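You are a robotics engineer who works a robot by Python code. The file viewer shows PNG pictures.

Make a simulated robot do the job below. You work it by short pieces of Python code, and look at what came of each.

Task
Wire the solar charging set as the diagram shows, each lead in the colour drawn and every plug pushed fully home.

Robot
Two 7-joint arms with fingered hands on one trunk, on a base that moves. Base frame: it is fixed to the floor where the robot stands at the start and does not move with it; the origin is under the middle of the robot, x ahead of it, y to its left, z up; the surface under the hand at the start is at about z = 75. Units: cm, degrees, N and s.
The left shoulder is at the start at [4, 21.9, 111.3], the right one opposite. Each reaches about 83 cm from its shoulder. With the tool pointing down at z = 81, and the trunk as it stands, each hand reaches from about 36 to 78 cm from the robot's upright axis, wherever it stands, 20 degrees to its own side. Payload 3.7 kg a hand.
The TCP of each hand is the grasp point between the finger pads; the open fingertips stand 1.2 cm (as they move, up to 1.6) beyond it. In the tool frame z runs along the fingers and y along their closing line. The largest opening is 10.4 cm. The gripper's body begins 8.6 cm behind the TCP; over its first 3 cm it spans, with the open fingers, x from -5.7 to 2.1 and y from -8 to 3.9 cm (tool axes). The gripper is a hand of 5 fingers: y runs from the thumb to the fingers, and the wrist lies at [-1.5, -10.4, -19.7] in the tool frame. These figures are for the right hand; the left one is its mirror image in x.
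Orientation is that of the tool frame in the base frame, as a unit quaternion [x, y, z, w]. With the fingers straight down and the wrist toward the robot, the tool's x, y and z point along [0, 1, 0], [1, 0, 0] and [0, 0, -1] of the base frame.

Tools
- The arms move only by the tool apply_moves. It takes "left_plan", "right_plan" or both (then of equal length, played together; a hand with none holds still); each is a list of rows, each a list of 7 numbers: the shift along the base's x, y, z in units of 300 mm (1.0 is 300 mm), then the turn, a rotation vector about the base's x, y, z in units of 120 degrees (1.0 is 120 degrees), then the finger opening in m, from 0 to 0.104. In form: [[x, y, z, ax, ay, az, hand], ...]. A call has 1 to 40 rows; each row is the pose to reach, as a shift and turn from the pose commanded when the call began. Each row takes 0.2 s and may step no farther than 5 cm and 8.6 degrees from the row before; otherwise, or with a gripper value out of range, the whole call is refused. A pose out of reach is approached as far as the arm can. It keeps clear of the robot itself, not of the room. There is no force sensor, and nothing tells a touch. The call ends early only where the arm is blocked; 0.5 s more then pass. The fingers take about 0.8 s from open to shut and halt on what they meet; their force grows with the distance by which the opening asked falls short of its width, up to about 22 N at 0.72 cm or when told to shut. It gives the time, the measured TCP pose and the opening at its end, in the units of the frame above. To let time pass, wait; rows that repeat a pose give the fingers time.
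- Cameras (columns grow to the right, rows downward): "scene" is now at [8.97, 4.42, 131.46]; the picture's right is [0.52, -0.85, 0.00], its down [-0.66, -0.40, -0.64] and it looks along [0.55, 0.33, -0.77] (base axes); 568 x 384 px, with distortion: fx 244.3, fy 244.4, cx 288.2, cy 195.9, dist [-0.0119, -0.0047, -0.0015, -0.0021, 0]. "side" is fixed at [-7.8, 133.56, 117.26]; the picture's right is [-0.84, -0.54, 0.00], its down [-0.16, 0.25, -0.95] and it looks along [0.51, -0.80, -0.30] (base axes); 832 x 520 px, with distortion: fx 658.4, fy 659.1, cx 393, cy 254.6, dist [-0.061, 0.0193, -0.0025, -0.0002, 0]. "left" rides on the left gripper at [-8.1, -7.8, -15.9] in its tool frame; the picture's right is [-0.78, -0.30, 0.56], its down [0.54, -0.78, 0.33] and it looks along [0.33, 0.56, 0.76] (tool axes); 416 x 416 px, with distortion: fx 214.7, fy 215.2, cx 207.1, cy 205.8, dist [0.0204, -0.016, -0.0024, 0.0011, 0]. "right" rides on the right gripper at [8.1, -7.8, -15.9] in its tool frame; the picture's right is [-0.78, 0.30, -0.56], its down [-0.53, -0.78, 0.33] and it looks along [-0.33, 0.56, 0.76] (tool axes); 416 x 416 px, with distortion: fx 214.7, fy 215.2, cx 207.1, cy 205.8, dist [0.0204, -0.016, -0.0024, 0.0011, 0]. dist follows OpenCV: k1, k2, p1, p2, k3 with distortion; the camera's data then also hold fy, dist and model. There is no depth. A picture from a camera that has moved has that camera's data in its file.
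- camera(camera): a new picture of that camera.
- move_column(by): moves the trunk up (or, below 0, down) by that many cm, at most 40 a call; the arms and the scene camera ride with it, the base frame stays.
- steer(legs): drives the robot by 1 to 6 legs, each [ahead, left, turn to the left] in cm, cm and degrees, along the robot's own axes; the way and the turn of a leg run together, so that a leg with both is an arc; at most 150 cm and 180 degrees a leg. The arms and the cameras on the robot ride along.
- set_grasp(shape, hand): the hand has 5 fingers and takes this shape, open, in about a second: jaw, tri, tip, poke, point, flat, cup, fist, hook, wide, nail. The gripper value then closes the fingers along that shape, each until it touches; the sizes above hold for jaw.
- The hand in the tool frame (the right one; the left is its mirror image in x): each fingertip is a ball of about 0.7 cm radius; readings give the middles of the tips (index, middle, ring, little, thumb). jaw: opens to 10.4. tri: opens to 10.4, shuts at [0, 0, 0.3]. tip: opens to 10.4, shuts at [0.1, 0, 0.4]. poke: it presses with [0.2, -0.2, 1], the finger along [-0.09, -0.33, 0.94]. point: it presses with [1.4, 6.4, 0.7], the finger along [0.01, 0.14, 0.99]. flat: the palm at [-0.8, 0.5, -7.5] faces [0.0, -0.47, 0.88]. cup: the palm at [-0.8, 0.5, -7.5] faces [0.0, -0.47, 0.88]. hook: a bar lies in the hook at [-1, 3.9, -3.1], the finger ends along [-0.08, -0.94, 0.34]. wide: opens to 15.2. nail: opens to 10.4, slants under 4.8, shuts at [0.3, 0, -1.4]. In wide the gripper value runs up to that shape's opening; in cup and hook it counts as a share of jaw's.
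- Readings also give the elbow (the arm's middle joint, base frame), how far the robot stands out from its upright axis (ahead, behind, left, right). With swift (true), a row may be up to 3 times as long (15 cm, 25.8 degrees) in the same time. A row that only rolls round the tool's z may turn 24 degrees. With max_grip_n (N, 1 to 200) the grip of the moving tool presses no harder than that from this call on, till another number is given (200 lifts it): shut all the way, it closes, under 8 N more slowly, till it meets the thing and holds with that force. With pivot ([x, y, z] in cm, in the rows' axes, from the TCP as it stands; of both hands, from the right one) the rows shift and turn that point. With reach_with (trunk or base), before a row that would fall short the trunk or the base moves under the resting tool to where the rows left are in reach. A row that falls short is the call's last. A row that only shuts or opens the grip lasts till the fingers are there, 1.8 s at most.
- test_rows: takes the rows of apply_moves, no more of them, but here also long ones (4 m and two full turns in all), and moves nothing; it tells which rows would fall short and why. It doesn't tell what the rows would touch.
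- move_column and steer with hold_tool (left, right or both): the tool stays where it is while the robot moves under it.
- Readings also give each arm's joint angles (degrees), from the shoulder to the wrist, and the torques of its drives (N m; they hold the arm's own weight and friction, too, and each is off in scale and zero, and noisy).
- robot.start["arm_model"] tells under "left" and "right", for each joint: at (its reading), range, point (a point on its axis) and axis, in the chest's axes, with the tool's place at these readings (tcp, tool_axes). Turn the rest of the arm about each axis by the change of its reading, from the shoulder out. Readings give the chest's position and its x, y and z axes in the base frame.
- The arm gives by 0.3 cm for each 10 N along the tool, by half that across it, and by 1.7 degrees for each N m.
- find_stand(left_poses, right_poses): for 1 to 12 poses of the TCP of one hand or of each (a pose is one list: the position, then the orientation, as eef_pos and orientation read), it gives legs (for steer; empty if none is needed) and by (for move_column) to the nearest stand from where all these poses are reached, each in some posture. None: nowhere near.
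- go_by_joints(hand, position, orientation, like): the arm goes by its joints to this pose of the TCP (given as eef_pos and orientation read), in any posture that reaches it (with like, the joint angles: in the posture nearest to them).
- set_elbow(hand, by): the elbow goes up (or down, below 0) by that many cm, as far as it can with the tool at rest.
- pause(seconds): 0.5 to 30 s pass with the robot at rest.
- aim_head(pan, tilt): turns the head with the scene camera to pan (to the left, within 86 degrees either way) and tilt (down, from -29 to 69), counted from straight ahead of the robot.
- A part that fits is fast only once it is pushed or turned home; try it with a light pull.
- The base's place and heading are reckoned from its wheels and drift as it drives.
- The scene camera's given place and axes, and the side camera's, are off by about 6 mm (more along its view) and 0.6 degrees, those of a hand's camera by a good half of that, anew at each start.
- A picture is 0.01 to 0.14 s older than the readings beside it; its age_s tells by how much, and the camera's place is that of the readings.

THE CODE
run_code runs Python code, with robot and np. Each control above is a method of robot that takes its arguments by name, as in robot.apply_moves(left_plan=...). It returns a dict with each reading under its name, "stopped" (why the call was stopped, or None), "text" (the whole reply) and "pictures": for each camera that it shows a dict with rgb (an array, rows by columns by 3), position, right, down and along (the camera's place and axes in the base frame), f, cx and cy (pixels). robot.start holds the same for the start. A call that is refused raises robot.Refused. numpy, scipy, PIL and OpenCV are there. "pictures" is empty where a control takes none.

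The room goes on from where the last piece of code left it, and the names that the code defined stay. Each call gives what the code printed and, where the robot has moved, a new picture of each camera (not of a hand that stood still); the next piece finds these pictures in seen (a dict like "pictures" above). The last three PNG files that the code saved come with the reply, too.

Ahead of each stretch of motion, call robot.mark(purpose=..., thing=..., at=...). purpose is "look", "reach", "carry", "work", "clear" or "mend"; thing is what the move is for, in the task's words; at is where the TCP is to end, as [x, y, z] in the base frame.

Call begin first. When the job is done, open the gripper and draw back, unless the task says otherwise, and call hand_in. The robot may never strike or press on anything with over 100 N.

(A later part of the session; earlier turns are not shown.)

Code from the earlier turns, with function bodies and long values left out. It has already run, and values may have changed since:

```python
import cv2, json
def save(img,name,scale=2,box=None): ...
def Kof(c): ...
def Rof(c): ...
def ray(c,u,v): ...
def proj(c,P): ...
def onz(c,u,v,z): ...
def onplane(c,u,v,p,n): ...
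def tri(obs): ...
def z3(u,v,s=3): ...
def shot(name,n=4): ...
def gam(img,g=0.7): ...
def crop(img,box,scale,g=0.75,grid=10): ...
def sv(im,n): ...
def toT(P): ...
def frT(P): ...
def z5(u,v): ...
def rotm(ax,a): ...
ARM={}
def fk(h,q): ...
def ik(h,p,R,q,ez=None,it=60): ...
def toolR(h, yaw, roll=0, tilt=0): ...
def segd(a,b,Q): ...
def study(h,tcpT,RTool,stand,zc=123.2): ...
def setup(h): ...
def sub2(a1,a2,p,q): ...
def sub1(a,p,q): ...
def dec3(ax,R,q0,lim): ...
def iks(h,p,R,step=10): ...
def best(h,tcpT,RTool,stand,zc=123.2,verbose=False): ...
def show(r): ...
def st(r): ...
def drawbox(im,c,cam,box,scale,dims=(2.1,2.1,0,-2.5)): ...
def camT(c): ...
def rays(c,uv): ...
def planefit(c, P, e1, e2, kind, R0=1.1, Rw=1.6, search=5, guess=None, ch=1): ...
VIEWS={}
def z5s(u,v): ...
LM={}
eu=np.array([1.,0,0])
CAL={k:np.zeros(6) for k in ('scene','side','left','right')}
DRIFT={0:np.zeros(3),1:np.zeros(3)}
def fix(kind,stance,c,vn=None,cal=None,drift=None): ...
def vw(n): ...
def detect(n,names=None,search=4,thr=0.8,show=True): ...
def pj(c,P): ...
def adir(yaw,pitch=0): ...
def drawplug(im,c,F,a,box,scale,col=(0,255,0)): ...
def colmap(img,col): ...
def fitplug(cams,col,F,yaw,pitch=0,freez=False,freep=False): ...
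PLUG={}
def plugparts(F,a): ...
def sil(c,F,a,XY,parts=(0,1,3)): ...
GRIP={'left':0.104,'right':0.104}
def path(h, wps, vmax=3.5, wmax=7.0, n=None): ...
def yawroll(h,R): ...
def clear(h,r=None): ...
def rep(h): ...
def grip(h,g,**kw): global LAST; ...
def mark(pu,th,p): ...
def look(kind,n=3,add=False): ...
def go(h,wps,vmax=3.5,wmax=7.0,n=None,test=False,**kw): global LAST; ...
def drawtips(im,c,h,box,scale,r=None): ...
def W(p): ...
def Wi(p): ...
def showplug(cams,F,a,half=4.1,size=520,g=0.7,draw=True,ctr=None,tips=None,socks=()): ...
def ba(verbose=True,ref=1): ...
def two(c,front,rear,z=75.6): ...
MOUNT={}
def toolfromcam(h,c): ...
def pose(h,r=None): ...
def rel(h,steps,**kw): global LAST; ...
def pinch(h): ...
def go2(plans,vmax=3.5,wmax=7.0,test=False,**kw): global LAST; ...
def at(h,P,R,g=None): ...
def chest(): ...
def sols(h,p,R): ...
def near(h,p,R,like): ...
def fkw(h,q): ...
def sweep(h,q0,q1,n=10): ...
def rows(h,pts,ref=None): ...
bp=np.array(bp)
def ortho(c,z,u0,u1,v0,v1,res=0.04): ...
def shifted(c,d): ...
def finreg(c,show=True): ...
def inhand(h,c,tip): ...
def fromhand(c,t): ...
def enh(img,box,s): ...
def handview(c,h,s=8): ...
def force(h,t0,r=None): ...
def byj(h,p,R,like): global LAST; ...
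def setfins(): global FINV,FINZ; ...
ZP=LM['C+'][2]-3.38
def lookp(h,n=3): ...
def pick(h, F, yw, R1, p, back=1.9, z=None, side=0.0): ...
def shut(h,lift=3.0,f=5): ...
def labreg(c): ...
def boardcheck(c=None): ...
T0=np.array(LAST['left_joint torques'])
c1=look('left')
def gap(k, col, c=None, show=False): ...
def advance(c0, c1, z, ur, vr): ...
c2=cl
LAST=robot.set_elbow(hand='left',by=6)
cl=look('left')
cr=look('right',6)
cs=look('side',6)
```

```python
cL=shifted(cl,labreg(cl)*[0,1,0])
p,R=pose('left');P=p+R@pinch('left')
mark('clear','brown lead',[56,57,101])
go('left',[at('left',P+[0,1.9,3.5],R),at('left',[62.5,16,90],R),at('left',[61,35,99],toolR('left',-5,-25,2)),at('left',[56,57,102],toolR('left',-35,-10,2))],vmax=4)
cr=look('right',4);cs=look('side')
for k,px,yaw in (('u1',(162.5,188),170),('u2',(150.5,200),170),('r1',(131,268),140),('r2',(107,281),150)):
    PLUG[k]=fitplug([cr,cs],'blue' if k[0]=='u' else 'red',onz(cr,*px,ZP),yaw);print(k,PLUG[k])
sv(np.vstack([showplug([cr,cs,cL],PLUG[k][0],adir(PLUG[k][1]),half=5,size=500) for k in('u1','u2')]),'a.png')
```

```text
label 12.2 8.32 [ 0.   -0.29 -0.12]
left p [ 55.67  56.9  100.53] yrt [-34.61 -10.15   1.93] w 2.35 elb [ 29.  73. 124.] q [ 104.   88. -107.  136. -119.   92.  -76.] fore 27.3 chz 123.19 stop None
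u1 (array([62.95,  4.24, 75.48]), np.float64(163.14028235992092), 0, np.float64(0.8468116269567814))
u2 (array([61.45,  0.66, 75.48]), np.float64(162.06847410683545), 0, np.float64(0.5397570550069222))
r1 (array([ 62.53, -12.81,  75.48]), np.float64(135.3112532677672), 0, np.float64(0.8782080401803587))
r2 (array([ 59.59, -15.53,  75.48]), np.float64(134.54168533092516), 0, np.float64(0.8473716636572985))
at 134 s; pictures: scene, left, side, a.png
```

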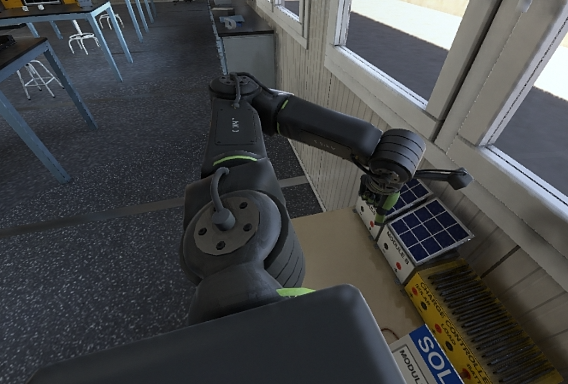

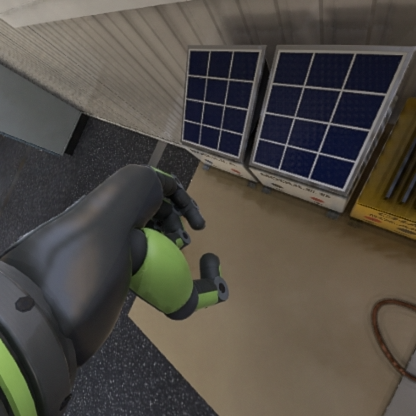

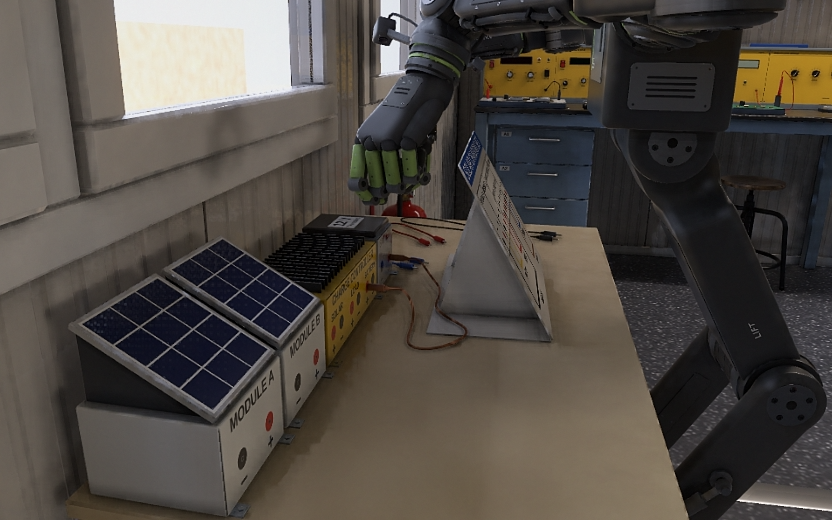

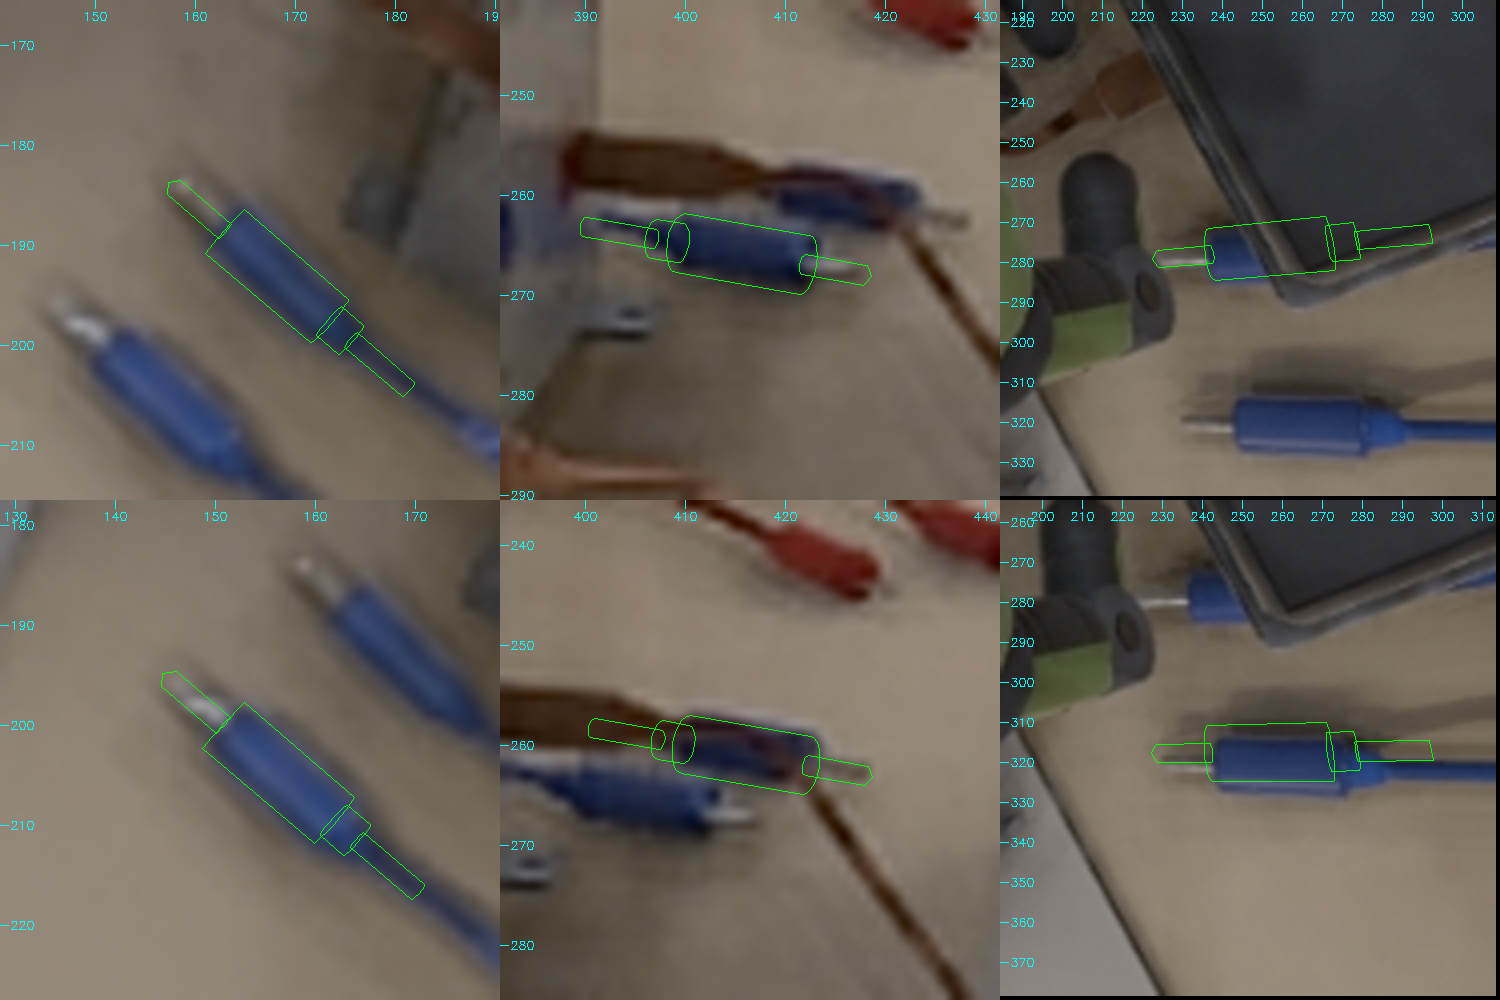

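```python
HS=np.array([[8.76,-8.9,-17.4,2.0],[5.5,-8.5,-16.5,1.2],[-1.5,-6.5,-14.5,4],[-1.5,-10.45,-19.7,4.8],[-1.7,-2,-10.5,3.8],[.6,2.5,-7.5,1.8],[-4,2.5,-7.5,1.8],[.9,5.2,-4.1,.9],[.7,4.3,-2.9,.8],[.5,3.4,-1.7,.7],[.2,-4.2,-2,.85],[.2,-3,-1.7,.8],[.5,-4.5,-6,1.6],[-1.1,3,-2.4,.85],[-4.5,2.8,-3.8,.85]])
HN=['cam','bracket','flange','wrist','palm','kn1','kn4','pip','mid','dip','thIP','thtip','thMCP','pip2','pip4']
gus=[]
for v in (27.0,-1.2):
    for s_ in np.linspace(0,1,25): gus.append(np.array([54.4+(27-v)*.03,v,75.3])*(1-s_)+np.array([49+(27-v)*.03,v,97])*s_)
bp2=np.vstack([bp,gus])
BOX={'battery':([66.8,5.9,75],[81,17.9,85.8]),'ctrl':([66.85,19.3,75],[81,48.2,86.3]),'modules':([66.95,49.7,75],[81,80,86.5]),'mod2':([72,49.7,75],[81,80,92]),'wall':([81.5,-100,0],[100,300,250])}
DONE=['C+','T+']
def boxd(P,lo,hi): return np.linalg.norm(np.maximum(np.maximum(np.array(lo)-P,P-np.array(hi)),0),axis=-1)
def check(h,pts):
    out={};H=HS[:,:3]*([1,1,1] if h=='right' else [-1,1,1])
    for i,(p,R,*_) in enumerate(pts):
        C=np.array([W(x) for x in p+H@R.T]);ds={'board':np.linalg.norm(C[:,None]-bp2[None],axis=2).min(1)}
        for k,b in BOX.items(): ds[k]=boxd(C,*b)
        for k in DONE: ds[k]=boxd(C,LM[k]-[3.6,0,0],LM[k])-.6
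        for k,d in ds.items():
            d=d-HS[:,3];j=d.argmin()
            if k not in out or d[j]<out[k][0]: out[k]=(round(float(d[j]),1),HN[j],i)
    print(len(pts),{k:v for k,v in out.items() if v[0]<4})
F,yw=np.array([61.5,0.5,ZP]),162.;RP=toolR('right',yw,0,2);P=F-adir(yw)*1.9
wps=[at('right',P+[2.5,-9,10],RP),at('right',P+[2,-8,3.6],RP),at('right',P+[1.2,-3,2.6],RP),at('right',P+[0,-.3,2.2],RP,2.0)]
pts=path('right',wps,vmax=3);check('right',pts);check('right',[at('right',P,RP)])
for q,e,f,m in sorted([s_ for s_ in sols('right',*at('right',P,RP)[:2]) if s_[0][5]>0 and s_[0][0]>0 and s_[0][2]<0],key=lambda s:s[1][2])[::3]: print('    ',q.round(0),e.round(0),round(f,1))
rep('right')
```

```text
11 {'board': (2.1, 'cam', 10), 'battery': (1.8, 'pip', 10), 'T+': (3.0, 'pip', 10)}
1 {'board': (3.2, 'cam', 0), 'battery': (1.7, 'pip', 0), 'T+': (2.5, 'pip', 0)}
     [   9.   14.   -1.   86. -131.   85.  109.] [ 33. -10.  93.] 2.8
     [  10.   24.  -12.   86. -121.   76.  115.] [ 33. -15.  95.] 5.0
     [  14.   33.  -25.   86. -112.   67.  120.] [ 34. -19.  97.] 6.8
     [  20.   41.  -41.   86. -103.   57.  124.] [ 36. -23. 100.] 7.9
     [ 31.  47. -59.  86. -94.  46. 126.] [ 39. -25. 104.] 8.7
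     [ 45.  51. -81.  86. -83.  36. 125.] [ 42. -26. 108.] 9.1
     [  60.   50. -105.   86.  -68.   25.  120.] [ 45. -26. 112.] 9.2
     [  74.   46. -126.   86.  -41.   17.  102.] [ 48. -24. 116.] 9.2
     [  83.   39. -144.   86.    9.   14.   63.] [ 51. -22. 119.] 9.1
right p [ 63.   -12.15  96.95] yrt [172.01  -0.04   0.11] w 2.17 elb [ 36. -33. 121.] q [ 78.  76. -88. 100. -60.  64. 112.] fore 23.6 chz 123.19 stop None
at 134 s; pictures: none, as the robot has not moved
```

```python
mark('reach','blue lead',at('right',P,RP)[0])
go('right',wps[:2],vmax=3.5)
go('right',wps[2:],vmax=2.5)
cr,p,R=lookp('right');cs=look('side');boardcheck(cs)
sv(showplug([cr,cs],F,adir(yw),half=6,size=750,tips='right'),'a.png')
```

```text
right p [65.57 -8.2  77.72] yrt [161.82   0.11   1.83] w 2.17 elb [ 42. -29. 113.] q [ 57.  59. -92.  82. -61.  39. 107.] fore 14.8 chz 123.19 stop None
right p [63.43 -0.65 76.16] yrt [162.28  -0.16   1.9 ] w 2.09 elb [ 44. -26. 112.] q [  61.   54. -101.   90.  -71.   28.  123.] fore 9.1 chz 123.07 stop None
board shift px [0.07 0.07]
at 138 s; pictures: scene, right, side, a.png
```

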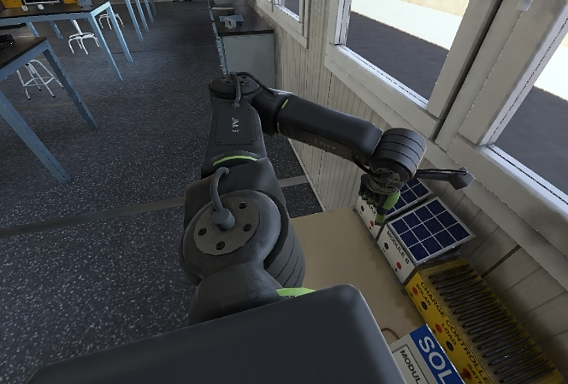

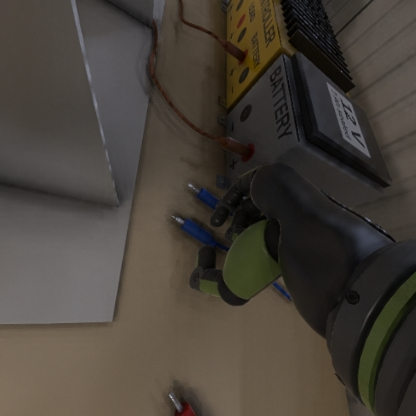

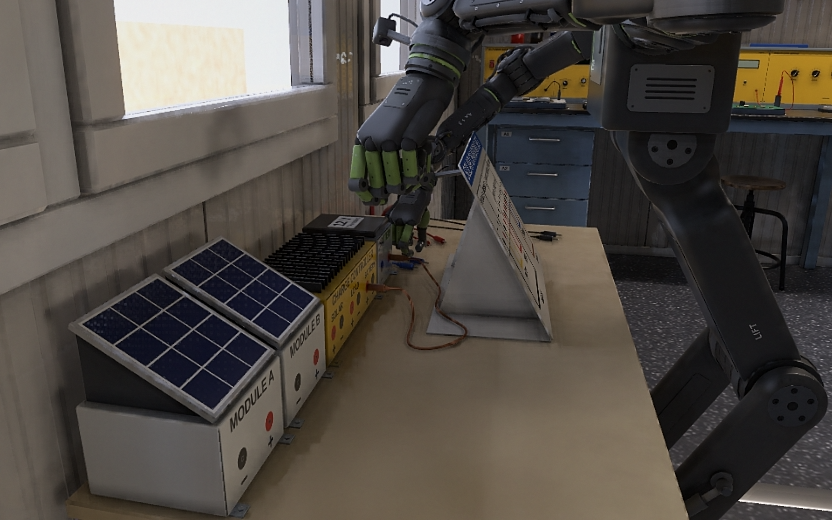

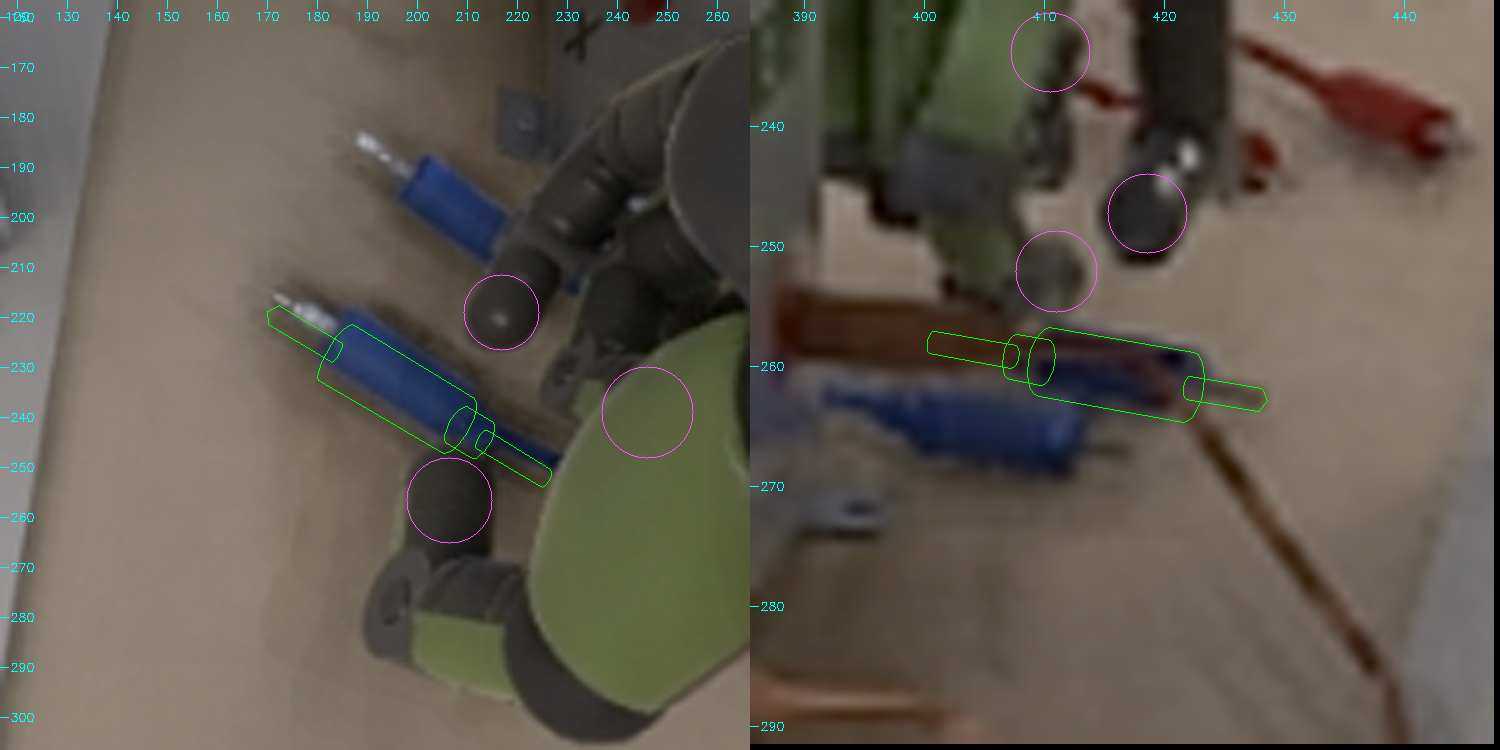

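```python
n=look('right',add=True);detect(n,names=['T-','C-','L+','L-','S+','S-'],search=4,thr=0.8);ba(False);setfins();ZP=LM['C+'][2]-3.38;print(CAL['right'],LM['C-'],LM['T-'])
cr,p,R=lookp('right')
F,yw,_,sc_=fitplug([cr],'blue',onz(cr,184.5,223,ZP),162);print(F,yw,sc_,two(cr,(184.5,223),(209.5,239.5),ZP))
F=onz(cr,184.3,223,ZP)
RP=toolR('right',162,0,2)
tp=Wi(F-adir(162)*1.9)-RP@(pinch('right')+[0,0.25,0]);print(tp,p)
pick('right',F,162,RP,p,side=0.25,z=75.3)
cr=look('right');sv(showplug([cr],F,adir(yw),half=6,size=750,tips='right'),'a.png')
```

```text
right8
T-:0.95[-1.6 -2.1] C-:0.95[-1.3 -1.5] L+:0.96[-1.6 -0.1] L-:0.90[-1.2 -0.9] 
[ 0.05  0.53 -0.56  0.05 -0.08  0.17] [66.75 22.06 78.91] [66.72 14.9  78.94]
[61.55  0.62 75.53] 160.754880402678 0.9636988105206007 (array([61.56,  0.69, 75.53]), np.float64(159.53405006840322), np.float64(2.971851272230814))
[63.46 -0.31 74.07] [63.43 -0.65 76.16]
right p [63.5  -0.34 75.37] yrt [161.73  -0.21   1.95] w 2.09 elb [ 44. -27. 112.] q [  60.   53. -101.   89.  -71.   27.  123.] fore 9.1 chz 123.08 stop None
   tq [9.71, 3.92, 7.18, 1.94, 0.38, -0.23, -0.24]
at 139 s; pictures: scene, right, side, a.png
```

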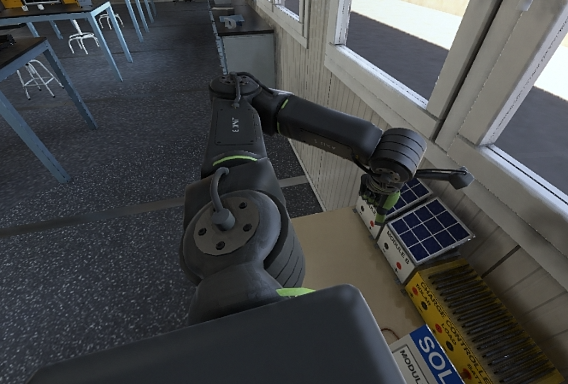

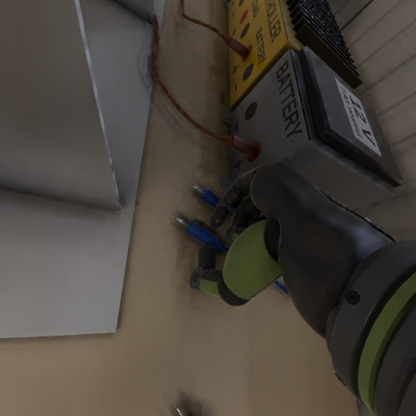

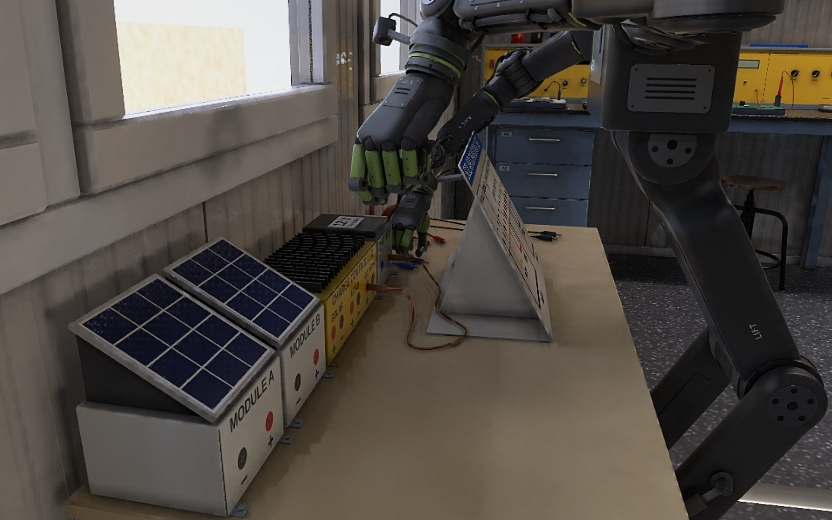

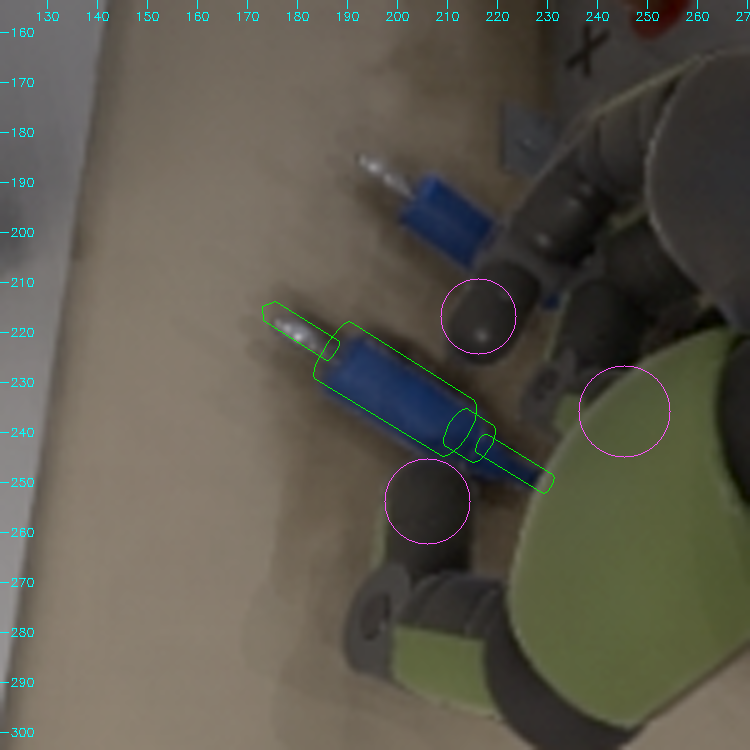

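```python
print(DRIFT,CAL,DONE,GRIP,BOX)
print(list(VIEWS.keys()))
cs=look('side');cc=look('scene');cr=look('right');cl=look('left')
sv(gam(cs['rgb'],.8),'a.png');sv(cv2.resize(gam(cc['rgb'],.8),None,fx=2,fy=2,interpolation=cv2.INTER_CUBIC),'b.png')
sv(cv2.resize(np.hstack([gam(cl['rgb'],.7),gam(cr['rgb'],.7)]),None,fx=1.8,fy=1.8,interpolation=cv2.INTER_CUBIC),'c.png')
```

```text
{0: array([-0.31,  0.08,  0.32]), 1: array([0., 0., 0.])} {'scene': array([-0.19,  0.13,  0.66, -0.3 ,  0.8 ,  0.46]), 'side': array([ 0.21,  0.29, -0.29,  0.1 , -0.45, -0.37]), 'left': array([ 0.14, -0.09,  0.1 , -0.34, -0.01,  0.33]), 'right': array([ 0.05,  0.53, -0.56,  0.05, -0.08,  0.17])} ['C+', 'T+'] {'left': 0.022000000000000002, 'right': 0.02} {'battery': ([66.8, 5.9, 75], [81, 17.9, 85.8]), 'ctrl': ([66.85, 19.3, 75], [81, 48.2, 86.3]), 'modules': ([66.95, 49.7, 75], [81, 80, 86.5]), 'mod2': ([72, 49.7, 75], [81, 80, 92]), 'wall': ([81.5, -100, 0], [100, 300, 250])}
['s_scene', 's_left', 's_right', 'v1_scene', 'v1_left', 'v1_right', 'side', 'left1', 'left2', 'left3', 'scene4', 'left5', 'left6', 'left7', 'right8']
at 139 s; pictures: a.png, b.png, c.png
```

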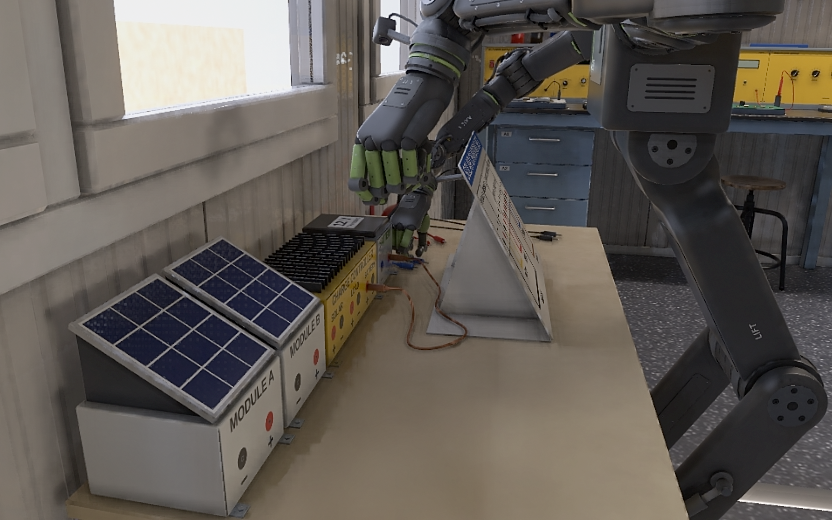

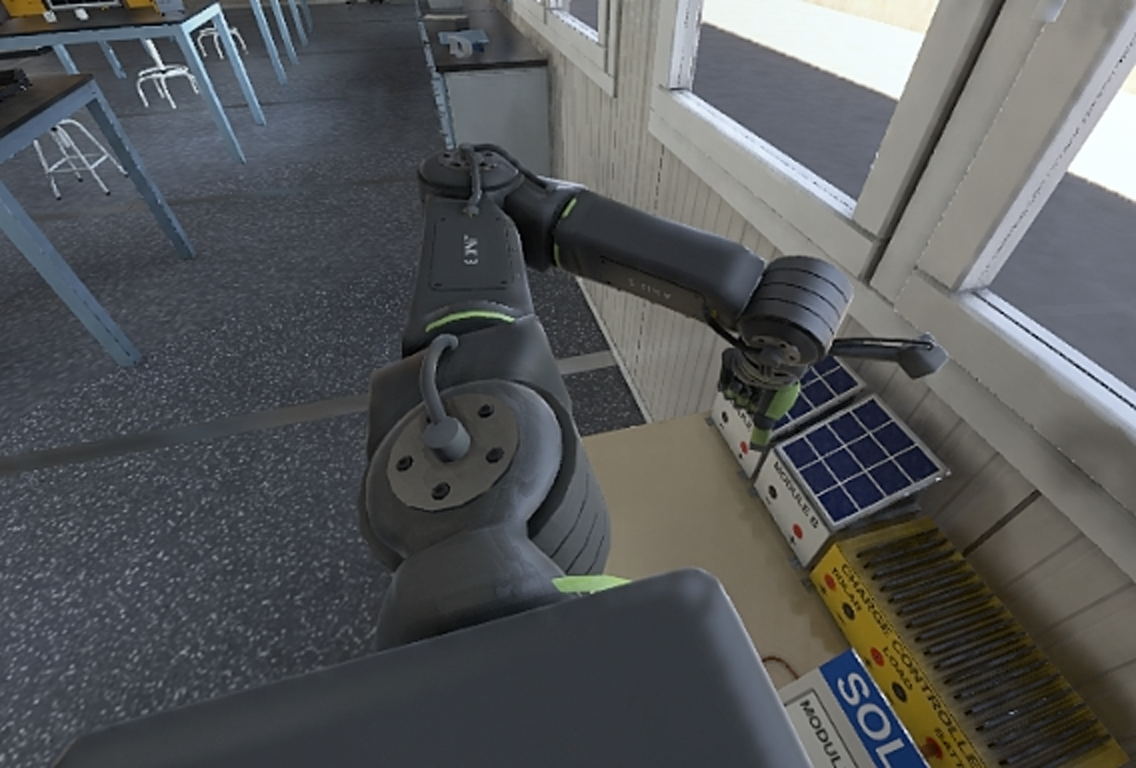

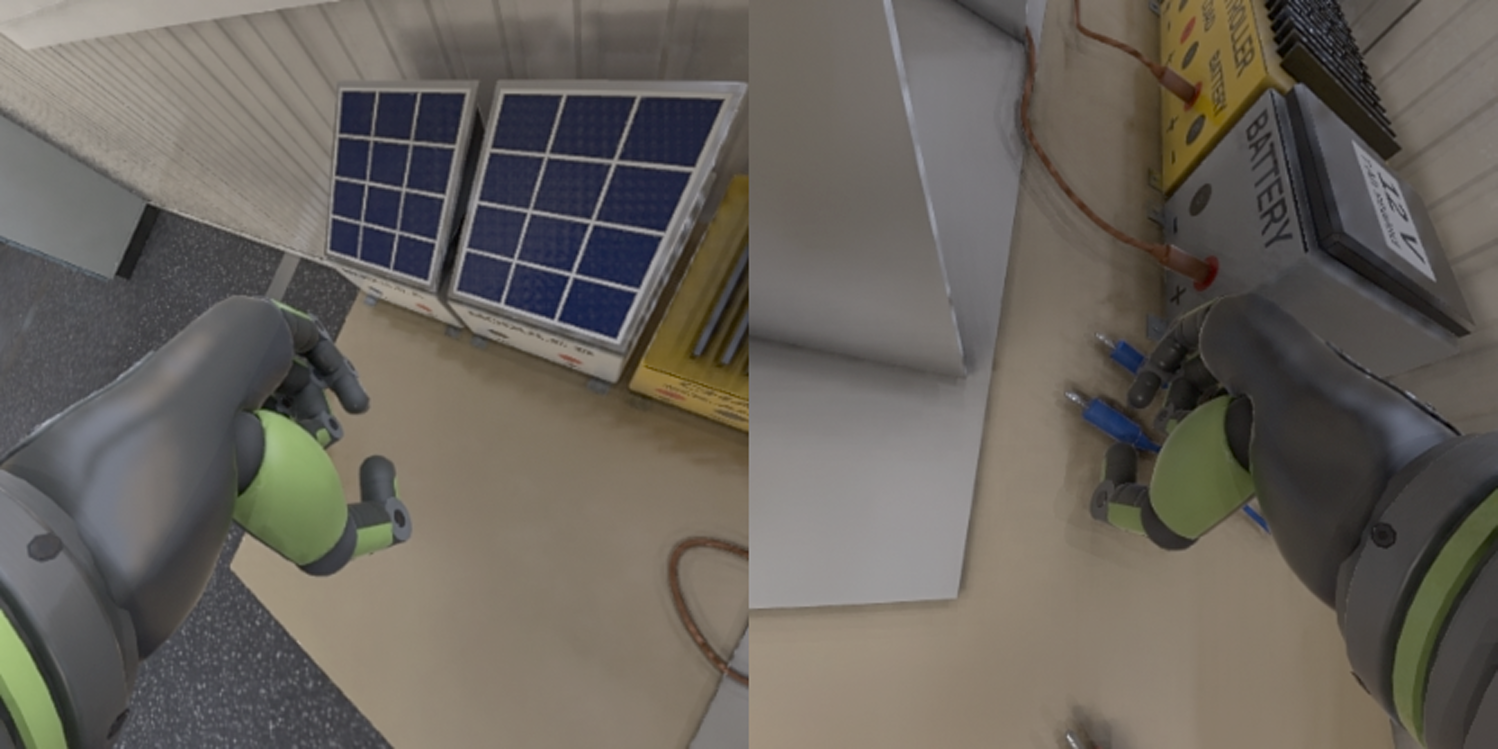

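```python
p,R=pose('right');print(p)
mark('reach','blue lead plug',[p[0],p[1],74.15])
dz=74.15-p[2]
rel('right',[(0,0,dz*.6),(0,0,dz)])
c0=look('right')
mark('carry','blue lead plug',[p[0],p[1],76.4])
c1=shut('right',lift=2.2)
c2=look('right')
sv(np.hstack([handview(c,'right',6) for c in (c0,c1,c2)]),'a.png')
sv(cv2.resize(gam(c2['rgb'],.7),None,fx=2,fy=2,interpolation=cv2.INTER_CUBIC),'b.png')
```

```text
[63.5  -0.34 75.37]
right p [63.41 -0.21 74.38] yrt [161.75  -0.36   1.91] w 2.09 elb [ 44. -27. 111.] q [  58.   52. -101.   87.  -70.   27.  121.] fore 9.2 chz 123.09 stop None
   tips [0.31, 1.69, -1.45] [0.18, -1.86, -1.49] tq [8.01, 4.45, 5.71, 0.94, -0.03, -0.23, -0.32] t 139.6
right p [63.63 -0.23 74.41] yrt [161.75  -0.31   1.84] w 1.16 elb [ 44. -26. 111.] q [  58.   52. -101.   87.  -70.   27.  121.] fore 9.2 chz 123.09 stop None
   tips [0.27, 1.16, -1.4] [0.17, -1.29, -1.53] tq [8.57, 5.0, 5.65, 1.16, -0.03, 0.07, -0.28] t 140.3
right p [63.39 -0.31 76.4 ] yrt [161.8   -0.27   1.97] w 0.76 elb [ 44. -27. 113.] q [  61.   54. -102.   91.  -72.   28.  125.] fore 8.9 chz 123.08 stop None
   tips [0.45, 1.03, -1.32] [0.29, -1.24, -1.44] tq [9.82, 3.26, 7.12, 1.76, 0.43, -0.21, -0.21] t 141.4
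at 141 s; pictures: scene, right, side, a.png, b.png
```

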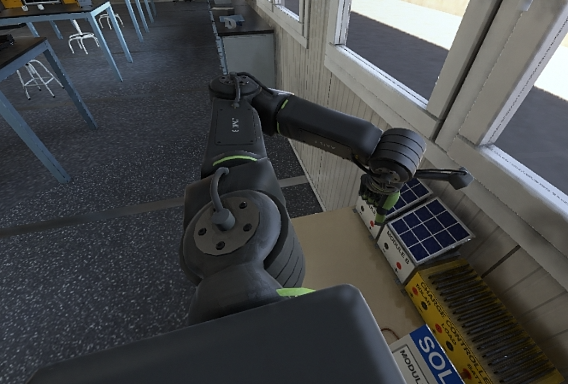

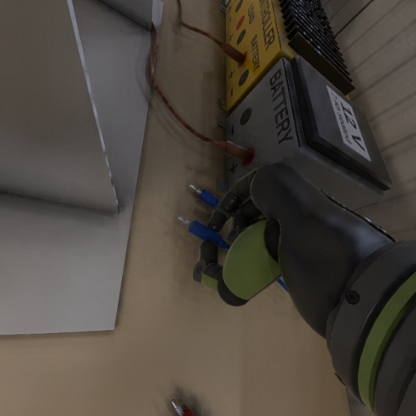

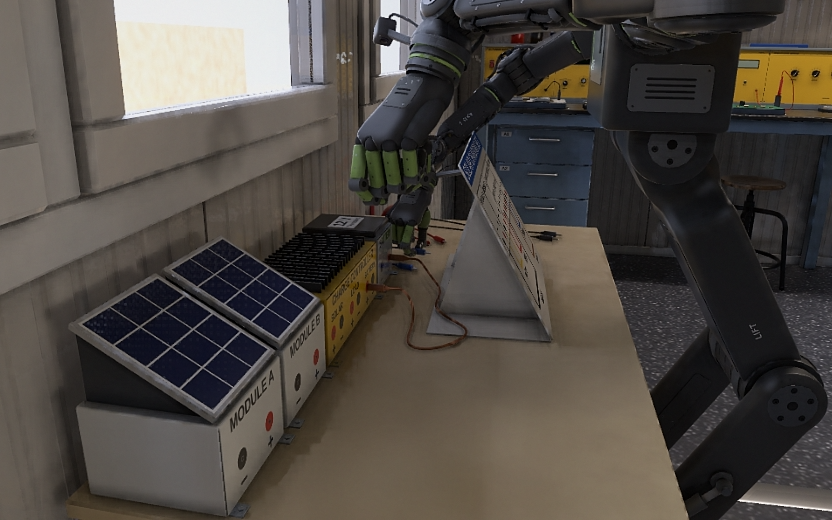

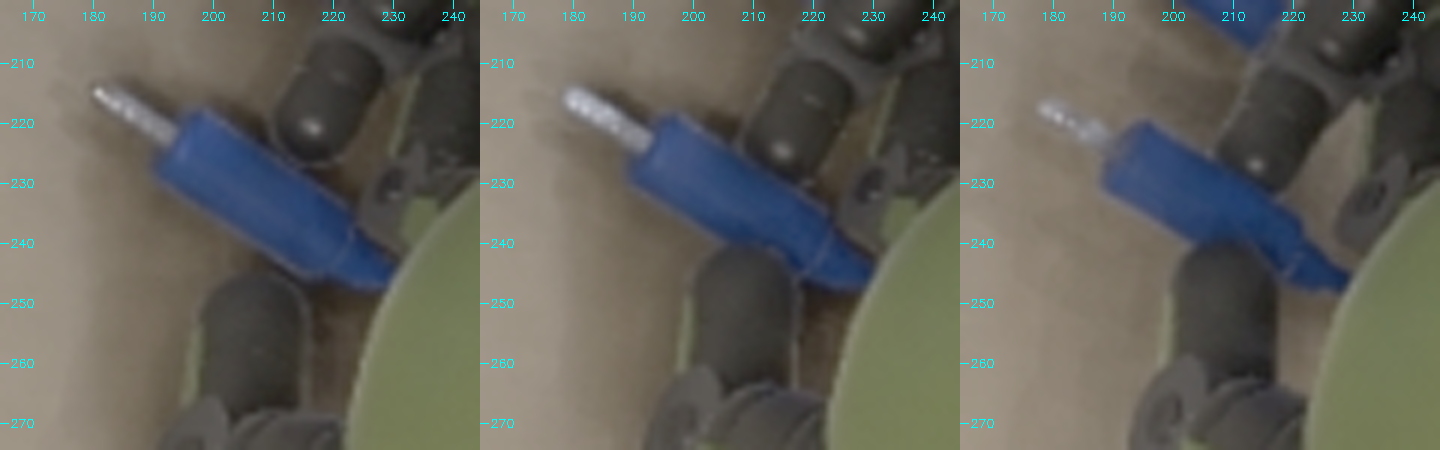

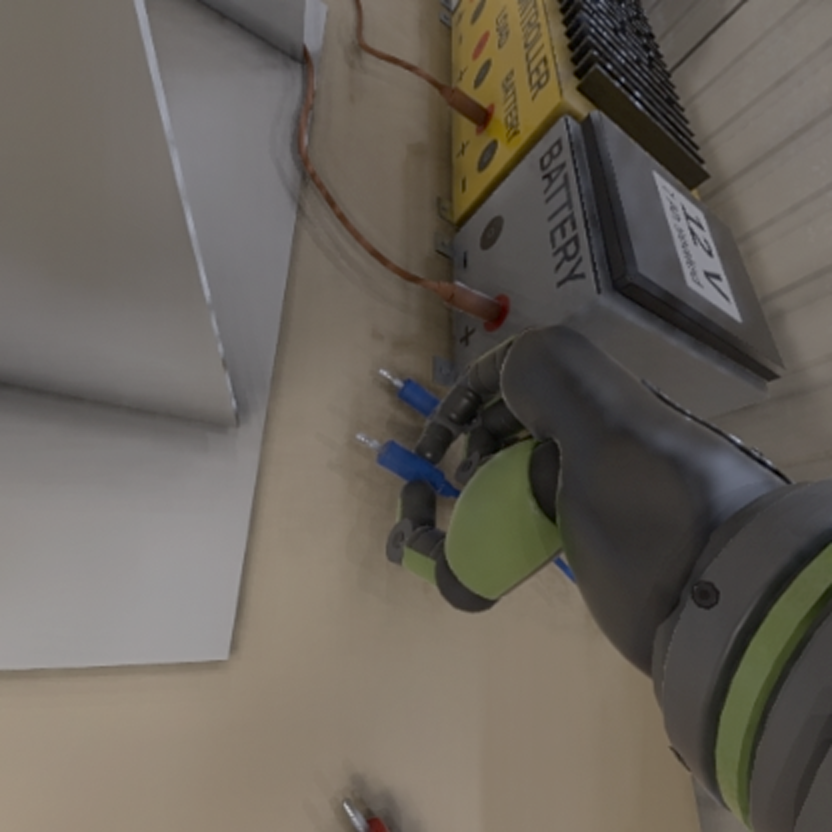

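```python
h='right'
p,R=pose(h);q0=np.array(LAST['right_joint angles'])
print(ARM[h]['lim'].T)
def ss(h,P,yw,ro=0,ti=2,like=None):
    R=toolR(h,yw,ro,ti);S=sols(h,P,R)
    if not S: print(P,yw,ro,'none');return None
    s=min(S,key=lambda s:np.abs(s[0]-like).sum());print(np.round(P),yw,ro,'q',s[0].round(0),'elb',s[1].round(0),'fore',round(s[2],1),'marg',round(s[3]),'wrist',(np.array(P)+R@ARM[h]['wT']).round(0),'cam',(np.array(P)+R@MOUNT[h][0]).round(0));return s[0]
q=q0
for P,yw,ro in [((64.6,-3.3,77),162,0),((65.4,-8.3,78),162,0),((65,-10,90),175,0),((64,-9,100),200,0),((63,-8,108),230,0),((62,-6,114),260,0),((62,-5,118),290,0),((62,-4,112),310,0),((62,0,102),330,10),((61,10,92),350,20),((60,22,80),360,30)]:
    r=ss(h,P,yw,ro,2,q)
    if r is not None: q=r
```

```text
[[ -66.  -23. -147.    2. -164. -115. -172.]
 [ 170.  147.  147.  144.  164.  115.  172.]]
[65. -3. 77.] 162 0 q [  62.   55. -101.   88.  -65.   31.  117.] elb [ 44. -28. 114.] fore 11.3 marg 46 wrist [ 63. -14.  97.] cam [55. -8. 93.]
[65. -8. 78.] 162 0 q [  64.   59. -102.   83.  -55.   36.  105.] elb [ 43. -29. 115.] fore 15.0 marg 45 wrist [ 64. -19.  98.] cam [ 56. -13.  94.]
[ 65 -10  90] 175 0 q [  80.   66. -102.   91.  -55.   56.  104.] elb [ 41. -31. 120.] fore 19.9 marg 45 wrist [ 66. -21. 110.] cam [ 57. -17. 106.]
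[ 64  -9 100] 200 0 q [ 86.  63. -91.  90. -55.  83.  95.] elb [ 43. -30. 122.] fore 25.0 marg 32 wrist [ 70. -18. 120.] cam [ 60. -19. 116.]
[ 63  -8 108] 230 0 q [ 96.  54. -91.  86. -51. 105.  80.] elb [ 47. -27. 125.] fore 28.5 marg 10 wrist [ 72. -13. 128.] cam [ 64. -19. 124.]
[ 62  -6 114] 260 0 q [ 117.   43. -112.   86.  -42.  113.   56.] elb [ 49. -23. 134.] fore 33.5 marg 2 wrist [ 73.  -6. 134.] cam [ 68. -15. 130.]
[ 62  -5 118] 290 0 q [ 134.   29. -131.   87.  -40.  114.   22.] elb [ 48. -17. 142.] fore 38.8 marg 1 wrist [ 71.   1. 138.] cam [ 72.  -9. 134.]
[ 62  -4 112] 310 0 q [ 128.   29. -129.   97.  -52.  108.   12.] elb [ 50. -17. 140.] fore 34.0 marg 7 wrist [ 69.   4. 132.] cam [ 73.  -5. 128.]
[ 62   0 102] 330 10 q [ 121.   28. -130.  110.  -67.   87.    8.] elb [ 52. -16. 137.] fore 24.4 marg 17 wrist [ 64.   7. 123.] cam [ 71.   0. 119.]
[61 10 92] 350 20 q [ 108.   16. -129.  111.  -83.   70.    8.] elb [ 56. -10. 132.] fore 14.5 marg 18 wrist [ 59.  13. 114.] cam [ 69.  10. 110.]
[60 22 80] 360 30 q [  88.    1. -129.   94.  -97.   59.    7.] elb [ 58.  -2. 121.] fore 6.1 marg 18 wrist [ 58.  21. 102.] cam [68. 21. 98.]
at 141 s; pictures: none, as the robot has not moved
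```

```python
q=q0
WP=[((64.6,-3.3,77.3),162,0),((65.4,-8.3,78.5),162,0),((65.5,-10.5,90),175,5),((65,-10,100),200,15),((65,-8,109),230,22),((65,-6,116),260,25)]
for P,yw,ro in WP+[((65,-5,120),290,25),((64,-4,112),310,25),((62,0,102),330,25),((61,10,92),350,28),((60,22,80),360,30)]:
    r=ss(h,P,yw,ro,2,q)
    if r is not None: q=r
wps=[(P,toolR(h,yw,ro,2)) for P,yw,ro in WP]
pts=path(h,wps,2.6,7);check(h,pts)
go(h,wps,2.6,7,test=True)
```

```text
[65. -3. 77.] 162 0 q [  63.   56. -102.   88.  -65.   31.  117.] elb [ 44. -28. 114.] fore 11.3 marg 45 wrist [ 63. -14.  97.] cam [55. -8. 93.]
[65. -8. 78.] 162 0 q [  65.   59. -102.   84.  -56.   36.  105.] elb [ 43. -29. 115.] fore 15.1 marg 45 wrist [ 64. -19.  98.] cam [ 56. -13.  95.]
[ 66. -10.  90.] 175 5 q [  82.   65. -103.   91.  -61.   57.  109.] elb [ 42. -31. 121.] fore 19.9 marg 44 wrist [ 67. -19. 110.] cam [ 57. -16. 107.]
[ 65 -10 100] 200 15 q [  98.   60. -104.   96.  -65.   79.  103.] elb [ 44. -29. 125.] fore 25.3 marg 36 wrist [ 69. -14. 122.] cam [ 59. -16. 118.]
[ 65  -8 109] 230 22 q [ 109.   53. -101.   99.  -64.   96.   87.] elb [ 46. -27. 129.] fore 30.6 marg 19 wrist [ 68.  -8. 131.] cam [ 61. -15. 127.]
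[ 65  -6 116] 260 25 q [116.  49. -97.  99. -61. 107.  64.] elb [ 47. -25. 133.] fore 34.5 marg 8 wrist [ 67.  -4. 138.] cam [ 64. -13. 134.]
[ 65  -5 120] 290 25 q [119.  46. -94.  97. -62. 115.  37.] elb [ 47. -24. 134.] fore 36.5 marg 0 wrist [ 65.  -3. 142.] cam [ 68. -12. 138.]
[ 64  -4 112] 310 25 q [109.  50. -92. 109. -72. 109.  22.] elb [ 47. -26. 130.] fore 31.2 marg 6 wrist [ 63.  -2. 134.] cam [ 69. -10. 130.]
[ 62   0 102] 330 25 q [ 97.  48. -96. 119. -86.  99.  12.] elb [ 49. -25. 126.] fore 23.5 marg 16 wrist [ 61.   2. 124.] cam [ 69.  -4. 120.]
[61 10 92] 350 28 q [  81.   33.  -97.  115. -103.   92.    5.] elb [ 54. -18. 119.] fore 14.3 marg 23 wrist [ 59.  10. 114.] cam [ 68.   8. 110.]
[60 22 80] 360 30 q [  66.   11. -101.   94. -117.   84.   -1.] elb [ 55.  -7. 110.] fore 5.7 marg 31 wrist [ 58.  21. 102.] cam [68. 21. 98.]
22 {'board': (2.2, 'cam', 0), 'battery': (2.2, 'pip', 0)}
NOT MOVED 22 every row is in reach
right fingertips at the last pose, as now bent (base frame): [[61.3, 17.8, 116.6], [60.5, 19.2, 121.0], [60.2, 20.8, 121.6], [59.7, 21.8, 122.1], [63.2, 18.3, 117.7]]
at 141 s; pictures: scene, side
```

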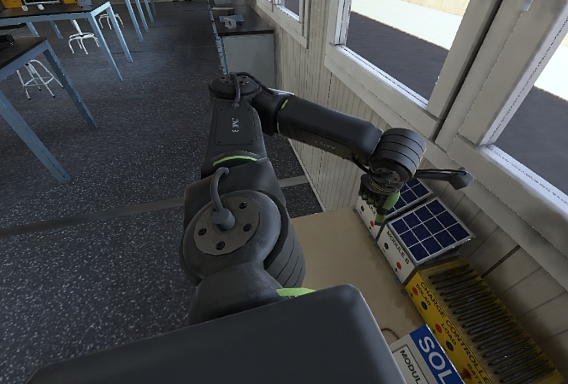

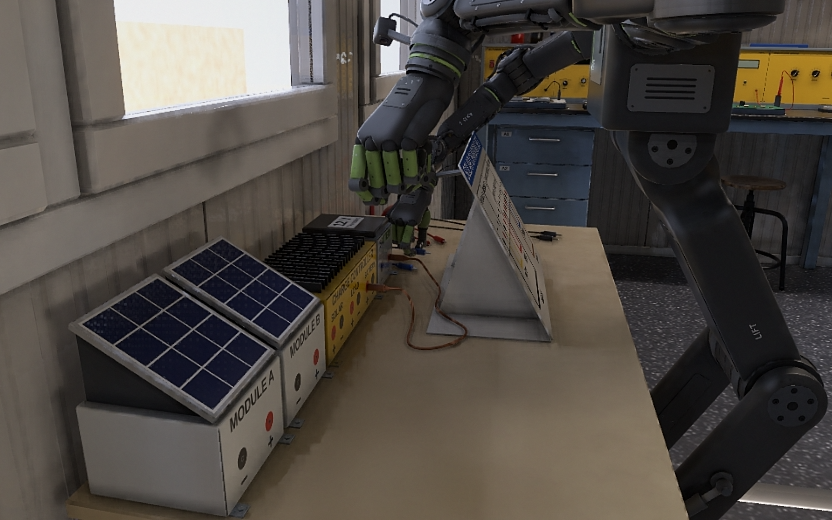

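```python
mark('carry','blue lead',WP[3][0])
go(h,wps[:4],2.6,7,max_grip_n=8)
robot.aim_head(pan=-25,tilt=48)
cr=look('right');cc=look('scene');cs=look('side')
sv(cv2.resize(gam(cr['rgb'],.7),None,fx=2,fy=2,interpolation=cv2.INTER_CUBIC),'a.png')
sv(cv2.resize(gam(cc['rgb'],.7),None,fx=2,fy=2,interpolation=cv2.INTER_CUBIC),'b.png')
sv(crop(cs['rgb'],(340,100,560,320),4,.7),'c.png')
```

```text
right p [65.08 -9.88 99.93] yrt [-160.43   15.42    2.52] w 0.7 elb [ 44. -29. 123.] q [ 88.  60. -91.  96. -70.  84. 105.] fore 24.6 chz 123.12 stop None
at 148 s; pictures: scene, right, side, a.png, b.png, c.png
```

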